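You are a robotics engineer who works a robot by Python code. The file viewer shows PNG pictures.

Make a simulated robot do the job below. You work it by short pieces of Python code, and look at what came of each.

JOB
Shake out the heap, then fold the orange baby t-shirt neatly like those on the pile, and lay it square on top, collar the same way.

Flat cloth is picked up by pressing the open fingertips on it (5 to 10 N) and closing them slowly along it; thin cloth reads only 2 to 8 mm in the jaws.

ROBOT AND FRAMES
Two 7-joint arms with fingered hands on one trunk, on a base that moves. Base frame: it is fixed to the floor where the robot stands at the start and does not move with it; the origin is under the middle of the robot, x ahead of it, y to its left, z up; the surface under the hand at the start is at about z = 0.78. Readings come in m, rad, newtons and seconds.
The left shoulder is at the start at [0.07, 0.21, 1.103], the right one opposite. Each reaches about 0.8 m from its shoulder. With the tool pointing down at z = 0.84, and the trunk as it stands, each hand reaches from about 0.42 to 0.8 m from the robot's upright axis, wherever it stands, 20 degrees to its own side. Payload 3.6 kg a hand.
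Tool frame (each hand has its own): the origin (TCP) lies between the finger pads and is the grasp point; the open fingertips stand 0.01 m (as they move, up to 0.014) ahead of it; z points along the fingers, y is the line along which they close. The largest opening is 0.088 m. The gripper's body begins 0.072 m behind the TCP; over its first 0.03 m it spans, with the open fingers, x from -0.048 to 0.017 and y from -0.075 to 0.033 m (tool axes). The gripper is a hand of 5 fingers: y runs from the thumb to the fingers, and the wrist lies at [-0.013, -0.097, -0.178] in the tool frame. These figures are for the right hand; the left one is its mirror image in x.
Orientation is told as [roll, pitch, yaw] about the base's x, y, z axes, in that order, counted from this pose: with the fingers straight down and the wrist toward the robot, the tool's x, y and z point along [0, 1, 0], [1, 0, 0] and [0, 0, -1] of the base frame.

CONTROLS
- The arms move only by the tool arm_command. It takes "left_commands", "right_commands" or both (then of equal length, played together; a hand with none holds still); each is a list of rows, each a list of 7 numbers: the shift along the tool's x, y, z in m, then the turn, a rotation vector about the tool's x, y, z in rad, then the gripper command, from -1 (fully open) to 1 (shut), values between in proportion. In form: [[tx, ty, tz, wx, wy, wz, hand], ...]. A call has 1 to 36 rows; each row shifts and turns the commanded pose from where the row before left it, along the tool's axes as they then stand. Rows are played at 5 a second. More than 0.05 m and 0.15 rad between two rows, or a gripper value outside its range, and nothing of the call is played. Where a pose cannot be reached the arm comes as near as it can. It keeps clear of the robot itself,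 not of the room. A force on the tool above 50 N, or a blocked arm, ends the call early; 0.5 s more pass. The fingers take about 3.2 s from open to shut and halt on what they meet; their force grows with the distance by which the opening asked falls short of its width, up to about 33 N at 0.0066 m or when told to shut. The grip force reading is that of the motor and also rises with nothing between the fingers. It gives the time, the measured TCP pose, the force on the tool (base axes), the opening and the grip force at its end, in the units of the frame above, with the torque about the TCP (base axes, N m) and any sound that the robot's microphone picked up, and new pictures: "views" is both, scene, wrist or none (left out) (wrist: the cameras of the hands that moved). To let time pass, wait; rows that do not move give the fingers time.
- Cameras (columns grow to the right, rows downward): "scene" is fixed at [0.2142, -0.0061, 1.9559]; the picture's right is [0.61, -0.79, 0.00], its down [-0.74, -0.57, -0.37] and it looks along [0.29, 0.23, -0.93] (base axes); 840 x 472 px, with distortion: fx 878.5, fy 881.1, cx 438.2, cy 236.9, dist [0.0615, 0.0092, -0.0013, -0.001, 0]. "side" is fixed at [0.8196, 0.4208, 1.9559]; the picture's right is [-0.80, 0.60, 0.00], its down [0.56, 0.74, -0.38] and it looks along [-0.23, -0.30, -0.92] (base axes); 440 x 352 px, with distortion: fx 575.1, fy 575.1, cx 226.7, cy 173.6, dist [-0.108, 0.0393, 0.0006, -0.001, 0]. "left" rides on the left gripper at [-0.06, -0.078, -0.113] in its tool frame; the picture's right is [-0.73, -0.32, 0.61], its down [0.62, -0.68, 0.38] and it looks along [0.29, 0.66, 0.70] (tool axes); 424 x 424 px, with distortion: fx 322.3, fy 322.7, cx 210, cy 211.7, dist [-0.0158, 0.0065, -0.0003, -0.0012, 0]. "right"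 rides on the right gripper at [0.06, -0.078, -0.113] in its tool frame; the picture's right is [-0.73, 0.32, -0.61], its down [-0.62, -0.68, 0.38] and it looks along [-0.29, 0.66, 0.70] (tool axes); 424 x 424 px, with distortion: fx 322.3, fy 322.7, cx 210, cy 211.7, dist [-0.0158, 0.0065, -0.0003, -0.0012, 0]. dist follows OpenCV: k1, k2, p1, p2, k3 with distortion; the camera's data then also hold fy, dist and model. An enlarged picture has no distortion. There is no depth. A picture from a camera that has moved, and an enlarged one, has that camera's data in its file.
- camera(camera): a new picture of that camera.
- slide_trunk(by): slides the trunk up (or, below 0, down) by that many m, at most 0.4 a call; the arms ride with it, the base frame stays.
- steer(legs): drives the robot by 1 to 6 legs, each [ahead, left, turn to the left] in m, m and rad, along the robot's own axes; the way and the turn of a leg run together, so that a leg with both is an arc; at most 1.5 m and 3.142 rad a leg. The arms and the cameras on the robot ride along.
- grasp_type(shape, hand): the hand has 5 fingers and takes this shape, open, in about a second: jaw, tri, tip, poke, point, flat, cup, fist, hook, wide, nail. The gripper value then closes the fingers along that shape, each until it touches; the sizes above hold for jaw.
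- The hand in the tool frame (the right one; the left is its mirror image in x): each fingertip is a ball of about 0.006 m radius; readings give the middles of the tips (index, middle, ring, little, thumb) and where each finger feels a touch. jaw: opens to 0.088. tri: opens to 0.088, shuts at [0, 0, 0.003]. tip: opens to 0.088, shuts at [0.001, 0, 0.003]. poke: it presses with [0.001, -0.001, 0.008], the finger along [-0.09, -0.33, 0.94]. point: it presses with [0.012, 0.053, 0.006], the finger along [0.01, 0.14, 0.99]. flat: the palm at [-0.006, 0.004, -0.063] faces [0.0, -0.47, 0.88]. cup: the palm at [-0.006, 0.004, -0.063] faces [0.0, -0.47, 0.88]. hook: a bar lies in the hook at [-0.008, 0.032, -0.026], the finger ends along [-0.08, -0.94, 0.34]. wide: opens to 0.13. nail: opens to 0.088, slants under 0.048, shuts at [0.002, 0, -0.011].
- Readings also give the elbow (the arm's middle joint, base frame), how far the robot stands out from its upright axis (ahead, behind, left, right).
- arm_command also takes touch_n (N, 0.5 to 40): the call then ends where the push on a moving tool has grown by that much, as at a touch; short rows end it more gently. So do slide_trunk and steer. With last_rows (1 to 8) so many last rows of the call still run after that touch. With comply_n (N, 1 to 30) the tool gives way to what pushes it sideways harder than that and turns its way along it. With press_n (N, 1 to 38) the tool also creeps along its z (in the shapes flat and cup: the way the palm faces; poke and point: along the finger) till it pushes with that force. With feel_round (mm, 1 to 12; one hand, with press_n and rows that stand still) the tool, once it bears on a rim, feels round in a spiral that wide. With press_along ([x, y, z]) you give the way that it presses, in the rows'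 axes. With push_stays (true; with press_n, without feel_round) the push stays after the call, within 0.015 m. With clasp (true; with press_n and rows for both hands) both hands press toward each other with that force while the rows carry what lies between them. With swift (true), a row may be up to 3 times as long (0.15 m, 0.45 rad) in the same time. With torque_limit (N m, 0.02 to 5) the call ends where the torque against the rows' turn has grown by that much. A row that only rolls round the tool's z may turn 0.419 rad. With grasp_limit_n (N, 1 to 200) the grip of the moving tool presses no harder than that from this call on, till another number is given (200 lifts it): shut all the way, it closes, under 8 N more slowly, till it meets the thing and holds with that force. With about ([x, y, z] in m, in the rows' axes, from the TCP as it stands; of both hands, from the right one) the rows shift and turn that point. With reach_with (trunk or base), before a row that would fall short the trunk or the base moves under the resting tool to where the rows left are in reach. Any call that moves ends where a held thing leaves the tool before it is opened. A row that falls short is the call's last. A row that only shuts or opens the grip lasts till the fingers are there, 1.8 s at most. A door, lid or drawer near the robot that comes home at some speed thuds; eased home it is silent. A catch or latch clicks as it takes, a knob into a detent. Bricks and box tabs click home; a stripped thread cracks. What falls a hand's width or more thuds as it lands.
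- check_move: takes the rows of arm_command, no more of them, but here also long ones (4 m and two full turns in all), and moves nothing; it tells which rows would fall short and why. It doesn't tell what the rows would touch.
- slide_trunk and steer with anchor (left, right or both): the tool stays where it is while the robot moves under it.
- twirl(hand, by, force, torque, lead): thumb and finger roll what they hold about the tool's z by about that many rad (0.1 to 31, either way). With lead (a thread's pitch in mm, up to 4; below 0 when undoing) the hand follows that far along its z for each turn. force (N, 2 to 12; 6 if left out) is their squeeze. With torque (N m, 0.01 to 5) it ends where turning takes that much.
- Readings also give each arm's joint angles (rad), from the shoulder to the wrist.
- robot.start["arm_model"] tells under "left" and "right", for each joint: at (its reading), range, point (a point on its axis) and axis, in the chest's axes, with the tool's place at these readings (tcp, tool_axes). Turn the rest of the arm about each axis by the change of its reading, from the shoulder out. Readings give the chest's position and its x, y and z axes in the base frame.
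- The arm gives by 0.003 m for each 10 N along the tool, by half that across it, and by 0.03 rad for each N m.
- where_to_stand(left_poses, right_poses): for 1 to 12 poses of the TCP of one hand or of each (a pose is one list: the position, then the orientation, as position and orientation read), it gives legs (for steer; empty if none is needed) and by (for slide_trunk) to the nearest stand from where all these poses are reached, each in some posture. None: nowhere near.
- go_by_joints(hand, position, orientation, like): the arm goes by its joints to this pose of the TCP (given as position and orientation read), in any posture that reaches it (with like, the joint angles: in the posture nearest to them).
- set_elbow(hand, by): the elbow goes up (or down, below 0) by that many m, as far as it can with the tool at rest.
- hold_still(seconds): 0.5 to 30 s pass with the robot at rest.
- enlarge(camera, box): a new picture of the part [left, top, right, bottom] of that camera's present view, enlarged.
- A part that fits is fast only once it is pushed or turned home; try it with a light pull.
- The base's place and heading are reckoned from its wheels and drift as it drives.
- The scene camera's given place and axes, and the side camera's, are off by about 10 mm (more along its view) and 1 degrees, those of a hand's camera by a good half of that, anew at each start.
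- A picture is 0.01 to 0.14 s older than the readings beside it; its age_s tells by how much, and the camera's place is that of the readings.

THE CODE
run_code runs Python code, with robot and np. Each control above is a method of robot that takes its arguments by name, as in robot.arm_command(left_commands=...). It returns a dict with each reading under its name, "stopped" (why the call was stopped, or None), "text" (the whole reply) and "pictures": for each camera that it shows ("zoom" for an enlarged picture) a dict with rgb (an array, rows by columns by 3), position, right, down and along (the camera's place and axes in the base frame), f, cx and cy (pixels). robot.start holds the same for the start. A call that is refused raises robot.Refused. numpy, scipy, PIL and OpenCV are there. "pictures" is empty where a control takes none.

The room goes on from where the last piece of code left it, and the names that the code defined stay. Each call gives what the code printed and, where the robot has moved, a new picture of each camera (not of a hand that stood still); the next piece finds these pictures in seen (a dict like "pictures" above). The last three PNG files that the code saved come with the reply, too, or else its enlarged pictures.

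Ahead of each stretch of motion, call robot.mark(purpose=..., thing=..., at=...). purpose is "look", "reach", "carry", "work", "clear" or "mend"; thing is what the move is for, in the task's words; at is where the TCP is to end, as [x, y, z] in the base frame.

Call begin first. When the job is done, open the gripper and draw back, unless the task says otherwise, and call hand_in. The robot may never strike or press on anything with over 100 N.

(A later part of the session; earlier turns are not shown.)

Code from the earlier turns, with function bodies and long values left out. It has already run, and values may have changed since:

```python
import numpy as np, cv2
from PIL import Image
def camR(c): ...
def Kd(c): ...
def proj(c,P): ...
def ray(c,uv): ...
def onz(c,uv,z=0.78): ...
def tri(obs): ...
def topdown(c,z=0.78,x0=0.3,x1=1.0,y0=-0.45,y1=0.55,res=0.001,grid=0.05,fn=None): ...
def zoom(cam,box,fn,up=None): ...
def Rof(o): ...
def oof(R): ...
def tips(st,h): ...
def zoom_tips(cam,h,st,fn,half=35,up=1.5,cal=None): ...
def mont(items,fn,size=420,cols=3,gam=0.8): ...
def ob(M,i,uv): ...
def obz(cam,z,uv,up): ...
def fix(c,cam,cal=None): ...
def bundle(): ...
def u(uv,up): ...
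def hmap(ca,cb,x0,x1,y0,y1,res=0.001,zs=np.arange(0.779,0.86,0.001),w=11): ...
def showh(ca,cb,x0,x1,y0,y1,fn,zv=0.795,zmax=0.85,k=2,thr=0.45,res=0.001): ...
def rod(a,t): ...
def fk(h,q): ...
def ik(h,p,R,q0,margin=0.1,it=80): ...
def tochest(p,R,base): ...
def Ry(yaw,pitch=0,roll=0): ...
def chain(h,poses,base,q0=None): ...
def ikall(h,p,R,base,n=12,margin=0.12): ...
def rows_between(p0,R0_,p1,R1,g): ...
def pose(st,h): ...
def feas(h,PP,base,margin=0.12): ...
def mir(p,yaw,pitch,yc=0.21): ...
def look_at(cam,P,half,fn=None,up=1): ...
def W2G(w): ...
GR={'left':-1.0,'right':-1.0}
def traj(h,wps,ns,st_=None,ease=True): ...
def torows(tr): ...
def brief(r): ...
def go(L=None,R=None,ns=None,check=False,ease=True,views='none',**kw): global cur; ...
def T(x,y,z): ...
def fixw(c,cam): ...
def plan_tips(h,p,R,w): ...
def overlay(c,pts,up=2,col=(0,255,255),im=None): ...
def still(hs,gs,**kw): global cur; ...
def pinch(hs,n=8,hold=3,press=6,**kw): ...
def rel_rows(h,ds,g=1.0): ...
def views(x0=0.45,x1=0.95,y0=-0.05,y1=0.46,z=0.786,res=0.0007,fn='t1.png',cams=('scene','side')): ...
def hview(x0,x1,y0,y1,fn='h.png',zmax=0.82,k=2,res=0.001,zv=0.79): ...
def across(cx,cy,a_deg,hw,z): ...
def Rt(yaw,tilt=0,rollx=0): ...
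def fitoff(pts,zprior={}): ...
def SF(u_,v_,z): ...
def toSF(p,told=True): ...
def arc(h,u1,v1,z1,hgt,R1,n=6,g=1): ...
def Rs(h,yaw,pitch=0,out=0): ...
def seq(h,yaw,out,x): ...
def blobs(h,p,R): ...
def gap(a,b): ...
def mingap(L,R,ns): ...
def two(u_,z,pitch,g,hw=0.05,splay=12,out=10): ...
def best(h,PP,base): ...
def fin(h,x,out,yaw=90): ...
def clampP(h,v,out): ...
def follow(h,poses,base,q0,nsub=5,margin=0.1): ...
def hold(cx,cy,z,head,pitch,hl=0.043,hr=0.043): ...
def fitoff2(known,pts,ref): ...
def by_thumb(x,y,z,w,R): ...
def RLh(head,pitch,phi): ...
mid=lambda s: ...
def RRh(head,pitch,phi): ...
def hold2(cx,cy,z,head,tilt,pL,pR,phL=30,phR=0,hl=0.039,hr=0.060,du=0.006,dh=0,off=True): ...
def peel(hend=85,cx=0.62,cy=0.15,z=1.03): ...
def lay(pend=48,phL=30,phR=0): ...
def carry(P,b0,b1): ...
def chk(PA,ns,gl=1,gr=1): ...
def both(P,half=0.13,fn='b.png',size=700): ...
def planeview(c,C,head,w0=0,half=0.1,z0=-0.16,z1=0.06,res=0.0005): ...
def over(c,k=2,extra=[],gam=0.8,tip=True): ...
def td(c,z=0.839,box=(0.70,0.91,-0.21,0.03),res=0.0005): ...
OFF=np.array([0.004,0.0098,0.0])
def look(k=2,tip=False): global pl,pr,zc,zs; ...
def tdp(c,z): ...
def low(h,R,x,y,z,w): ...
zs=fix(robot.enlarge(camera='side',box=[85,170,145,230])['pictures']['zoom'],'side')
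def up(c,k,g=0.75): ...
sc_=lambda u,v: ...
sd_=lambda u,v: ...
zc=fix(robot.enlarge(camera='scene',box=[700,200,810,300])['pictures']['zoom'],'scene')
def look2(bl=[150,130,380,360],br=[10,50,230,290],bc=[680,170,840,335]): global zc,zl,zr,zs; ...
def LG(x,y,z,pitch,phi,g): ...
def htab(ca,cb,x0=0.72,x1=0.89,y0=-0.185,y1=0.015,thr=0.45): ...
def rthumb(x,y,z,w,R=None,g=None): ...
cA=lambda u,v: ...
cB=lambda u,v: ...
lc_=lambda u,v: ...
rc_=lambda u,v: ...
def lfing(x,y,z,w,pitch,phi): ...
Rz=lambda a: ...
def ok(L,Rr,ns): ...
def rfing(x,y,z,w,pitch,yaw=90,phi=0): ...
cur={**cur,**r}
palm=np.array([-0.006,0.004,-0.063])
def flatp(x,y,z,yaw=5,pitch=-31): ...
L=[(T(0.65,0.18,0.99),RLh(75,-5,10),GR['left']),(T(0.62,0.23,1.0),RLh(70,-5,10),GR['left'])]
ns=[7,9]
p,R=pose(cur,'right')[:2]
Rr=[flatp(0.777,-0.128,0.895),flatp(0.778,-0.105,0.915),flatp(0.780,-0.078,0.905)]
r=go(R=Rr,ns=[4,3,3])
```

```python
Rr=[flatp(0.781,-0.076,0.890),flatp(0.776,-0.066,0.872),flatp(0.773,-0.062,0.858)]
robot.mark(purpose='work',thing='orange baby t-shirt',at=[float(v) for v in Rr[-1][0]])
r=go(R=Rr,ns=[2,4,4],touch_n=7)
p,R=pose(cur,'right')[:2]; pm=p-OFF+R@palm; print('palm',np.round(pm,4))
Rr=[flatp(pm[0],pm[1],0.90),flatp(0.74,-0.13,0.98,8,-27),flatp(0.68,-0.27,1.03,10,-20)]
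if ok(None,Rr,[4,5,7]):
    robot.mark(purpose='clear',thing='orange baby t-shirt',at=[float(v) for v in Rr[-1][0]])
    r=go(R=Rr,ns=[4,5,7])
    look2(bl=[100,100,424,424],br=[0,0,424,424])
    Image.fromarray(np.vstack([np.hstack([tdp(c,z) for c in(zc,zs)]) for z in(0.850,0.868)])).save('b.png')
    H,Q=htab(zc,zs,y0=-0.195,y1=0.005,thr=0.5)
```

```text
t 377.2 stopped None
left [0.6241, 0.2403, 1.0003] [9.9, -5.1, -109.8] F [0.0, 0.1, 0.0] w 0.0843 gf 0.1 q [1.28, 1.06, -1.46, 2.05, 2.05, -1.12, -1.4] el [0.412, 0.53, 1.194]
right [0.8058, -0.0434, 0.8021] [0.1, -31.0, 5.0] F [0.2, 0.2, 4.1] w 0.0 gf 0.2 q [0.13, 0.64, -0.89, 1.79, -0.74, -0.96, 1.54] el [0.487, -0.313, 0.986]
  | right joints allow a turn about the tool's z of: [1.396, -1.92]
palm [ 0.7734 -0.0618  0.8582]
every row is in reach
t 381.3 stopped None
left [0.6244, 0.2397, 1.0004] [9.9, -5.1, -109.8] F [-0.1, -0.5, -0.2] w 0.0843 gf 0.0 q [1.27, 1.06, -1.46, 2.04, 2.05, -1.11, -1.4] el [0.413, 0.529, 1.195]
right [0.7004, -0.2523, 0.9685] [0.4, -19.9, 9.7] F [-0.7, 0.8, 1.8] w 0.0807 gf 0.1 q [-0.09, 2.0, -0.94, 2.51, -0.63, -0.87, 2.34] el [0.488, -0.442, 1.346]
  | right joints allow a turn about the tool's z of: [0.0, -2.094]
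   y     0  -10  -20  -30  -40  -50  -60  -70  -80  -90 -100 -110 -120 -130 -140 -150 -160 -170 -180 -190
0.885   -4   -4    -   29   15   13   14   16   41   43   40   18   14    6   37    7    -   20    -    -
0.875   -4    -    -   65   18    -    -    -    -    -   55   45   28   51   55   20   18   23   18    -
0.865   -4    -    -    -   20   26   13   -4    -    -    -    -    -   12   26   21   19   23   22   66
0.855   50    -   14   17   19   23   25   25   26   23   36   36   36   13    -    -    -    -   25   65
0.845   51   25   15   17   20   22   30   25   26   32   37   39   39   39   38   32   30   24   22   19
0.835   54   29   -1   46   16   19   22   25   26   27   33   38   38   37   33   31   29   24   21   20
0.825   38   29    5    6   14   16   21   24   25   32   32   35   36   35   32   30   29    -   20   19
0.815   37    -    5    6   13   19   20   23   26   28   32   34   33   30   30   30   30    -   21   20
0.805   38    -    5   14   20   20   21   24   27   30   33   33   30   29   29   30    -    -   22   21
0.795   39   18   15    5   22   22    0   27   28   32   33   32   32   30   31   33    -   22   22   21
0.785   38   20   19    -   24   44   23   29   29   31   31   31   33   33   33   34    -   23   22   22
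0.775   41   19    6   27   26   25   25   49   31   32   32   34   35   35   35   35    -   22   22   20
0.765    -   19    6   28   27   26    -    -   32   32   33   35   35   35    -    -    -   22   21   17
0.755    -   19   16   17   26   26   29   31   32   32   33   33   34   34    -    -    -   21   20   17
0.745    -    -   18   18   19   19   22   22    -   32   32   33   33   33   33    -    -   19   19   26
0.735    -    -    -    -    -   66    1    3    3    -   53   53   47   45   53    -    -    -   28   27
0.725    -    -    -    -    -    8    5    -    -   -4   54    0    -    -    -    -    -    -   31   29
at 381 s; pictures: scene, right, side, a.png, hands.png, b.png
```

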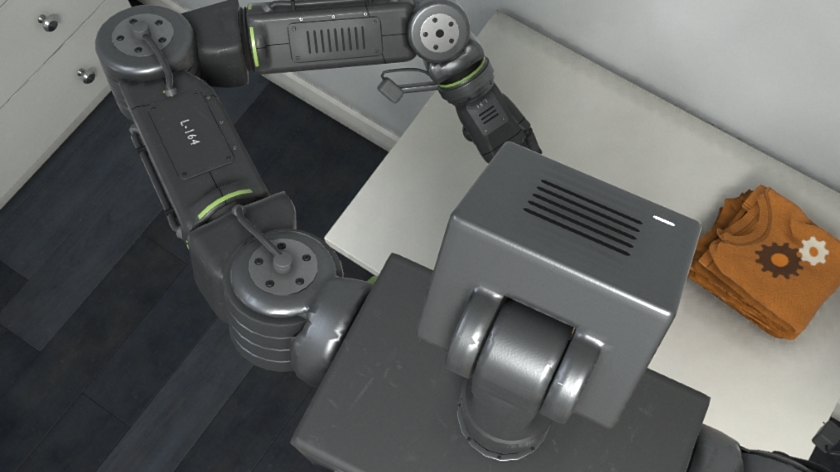

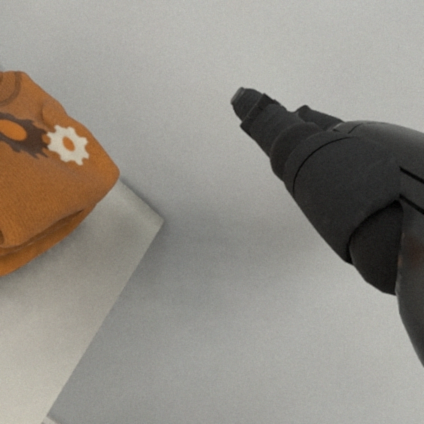

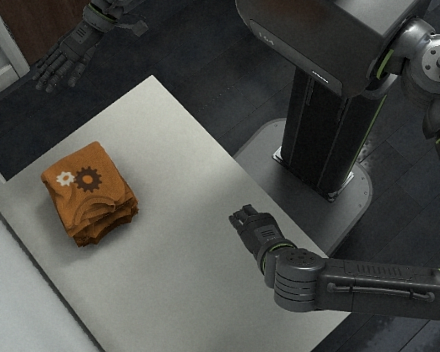

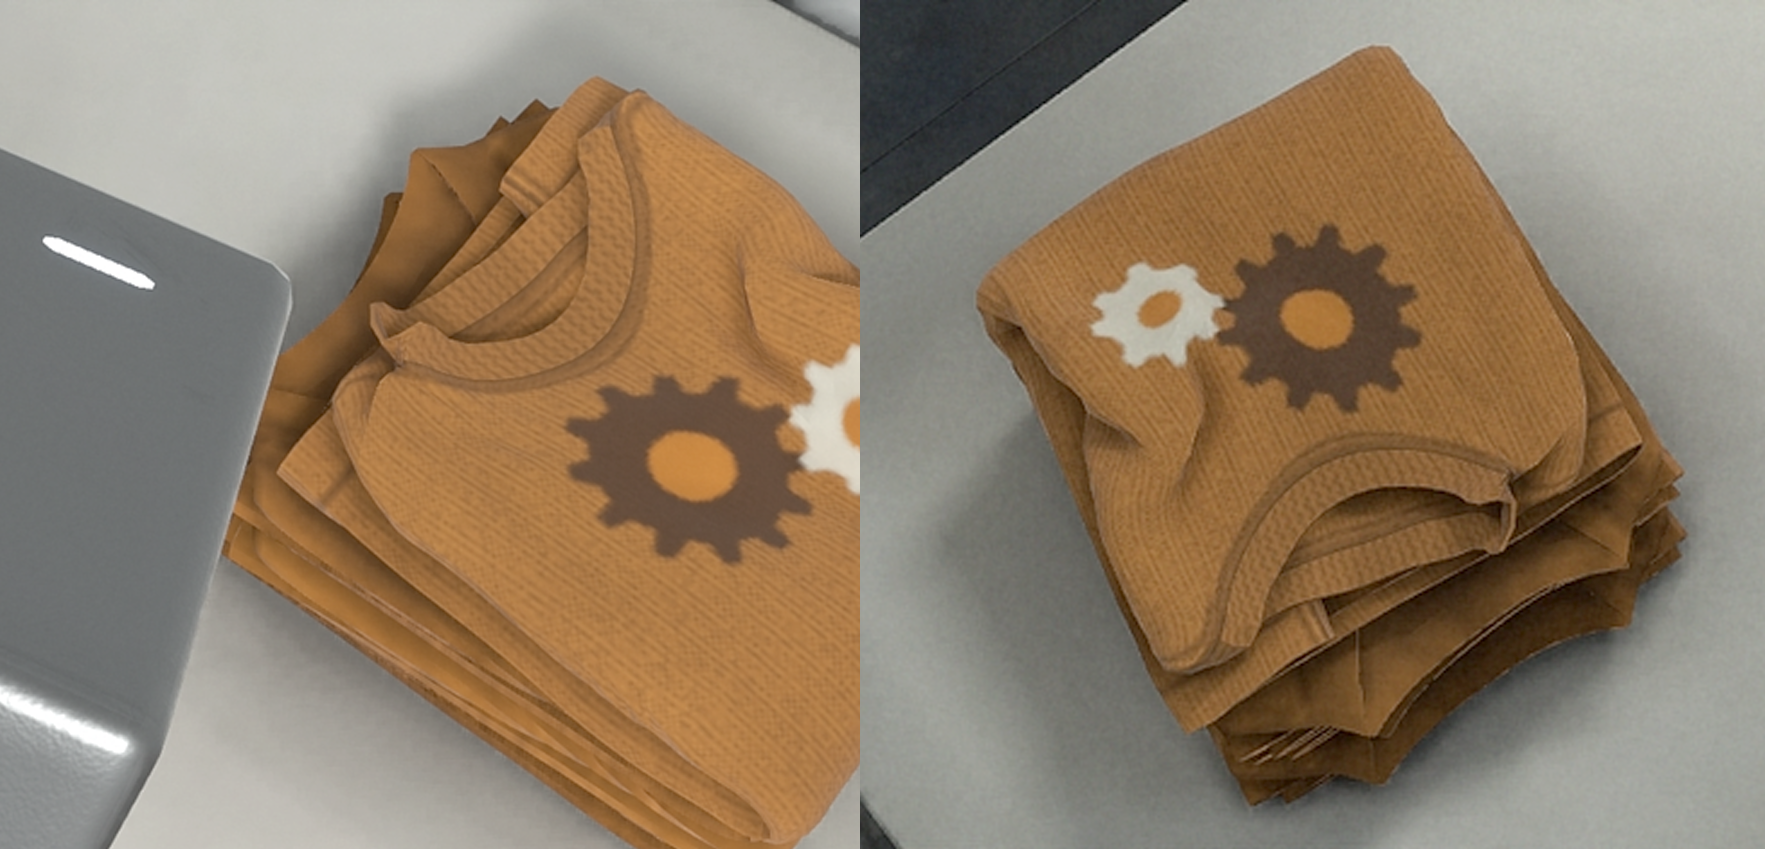

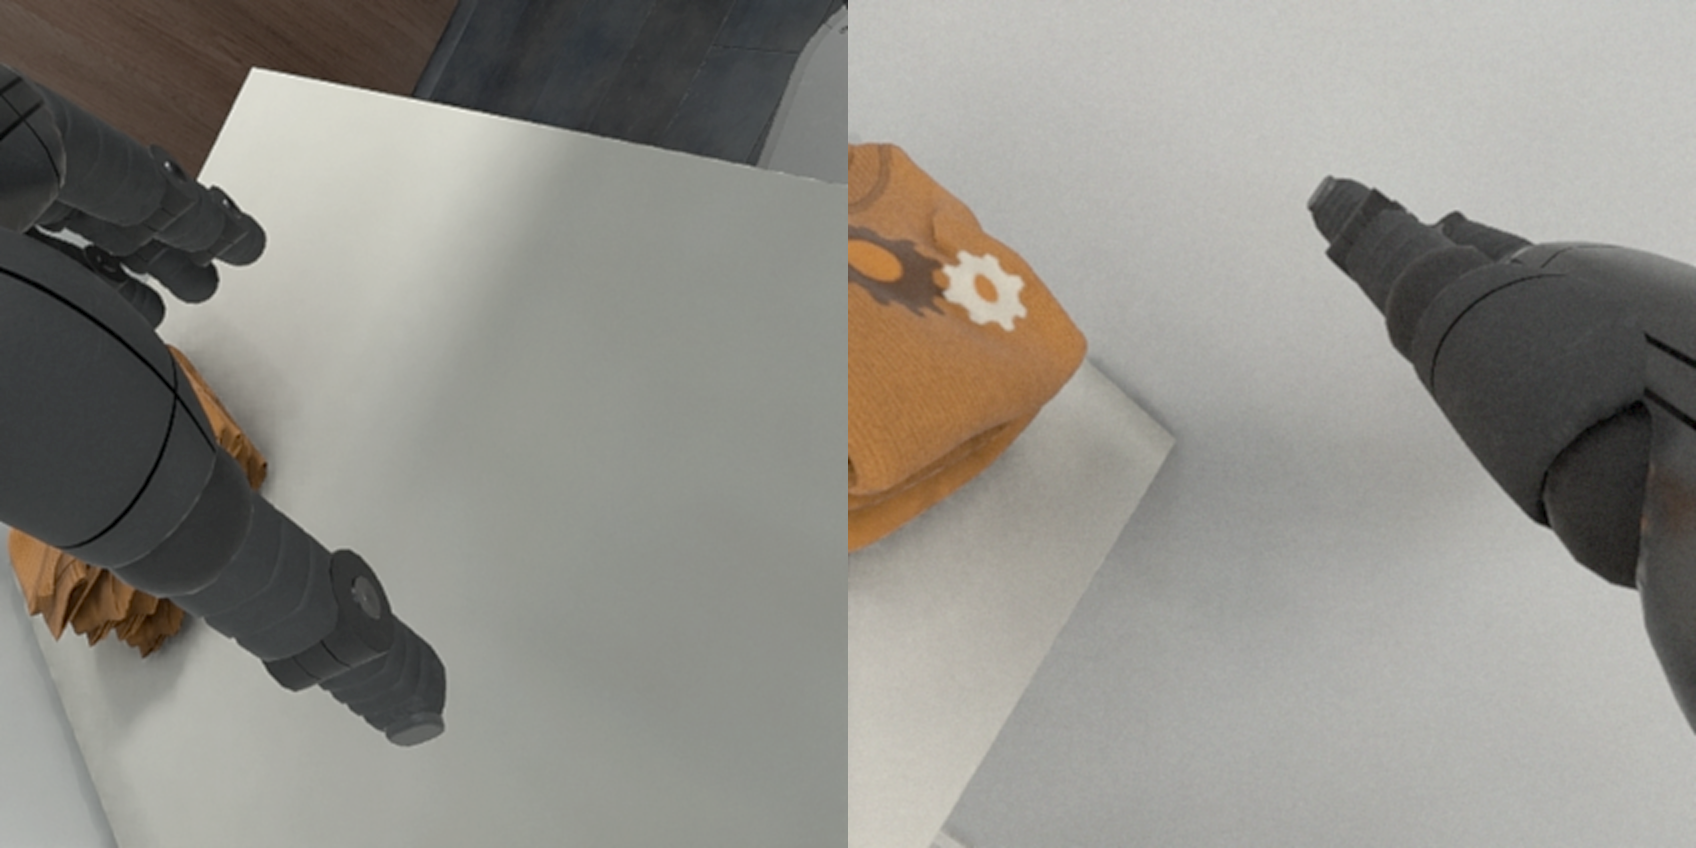

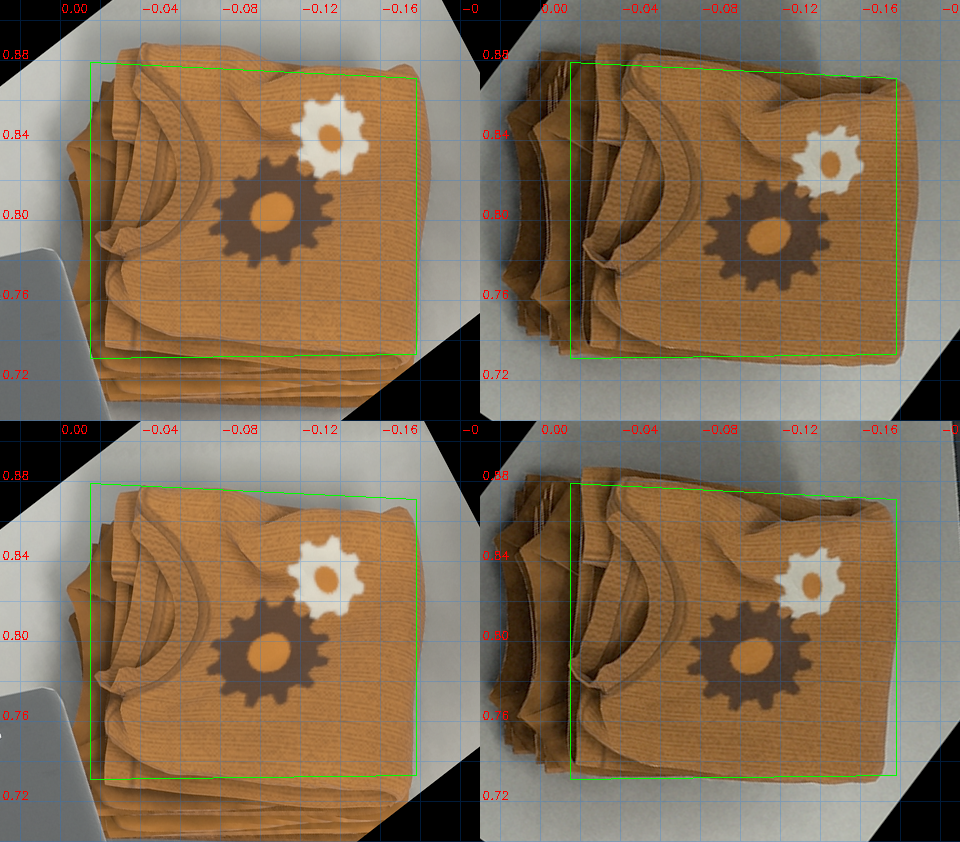

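```python
for nm,o in dict(Ltip=[cA(372,305),cB(1497,552)],hemR=[cA(597,77),cB(1190,728)],hemL=[cA(277,470),cB(1642,445)],gear=[cA(692,465),cB(1317,318)],foldL=[cA(778,842),cB(1385,47)],pileRtip=[cA(412,150),cB(1367,738)]).items():
    p,e=tri(o); print(nm,np.round(p,4),np.round(e,4))
m=(Q>0.6)&(H>0.85)&(H<0.885); print('height median/95%',np.round(np.percentile(H[m]-0.839,[50,95]),3))
print(np.round(tips(cur,'right')-OFF,3).tolist(),np.round(tips(cur,'left')-OFF,3).tolist(),GR)
z=zoom('side',[15,125,165,260],'final.png',2)
```

```text
Ltip [ 0.7888 -0.0181  0.8572] [0.0007 0.0007]
hemR [ 0.8866 -0.0307  0.8473] [0. 0.]
hemL [ 0.7376 -0.0228  0.8513] [0.0006 0.0006]
gear [ 0.7928 -0.1041  0.8714] [0.0002 0.0002]
foldL [ 0.729  -0.174   0.8536] [0.0017 0.0017]
pileRtip [ 0.848  -0.0034  0.8309] [0.0009 0.0009]
height median/95% [0.027 0.038]
[[0.762, -0.241, 1.015], [0.775, -0.258, 1.015], [0.771, -0.278, 1.018], [0.753, -0.299, 1.018], [0.722, -0.224, 1.022]] [[0.6, 0.187, 1.0], [0.614, 0.181, 1.003], [0.626, 0.177, 1.009], [0.637, 0.176, 1.025], [0.637, 0.275, 0.994]] {'left': -0.9318181818181821, 'right': -1}
at 381 s; pictures: final.png
```

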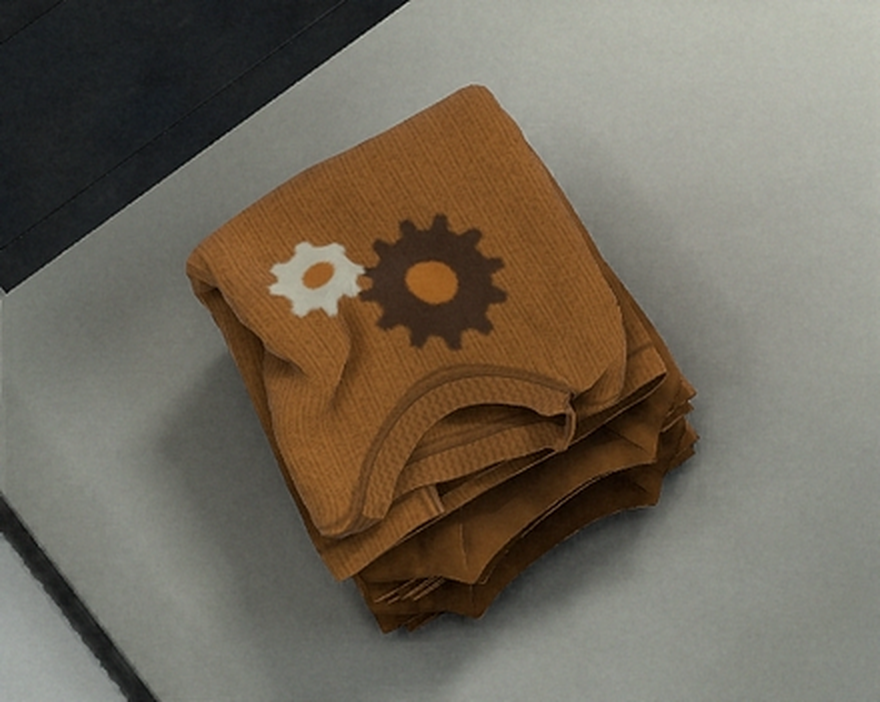

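Request:
hand_in()

```text
Handed in.
```

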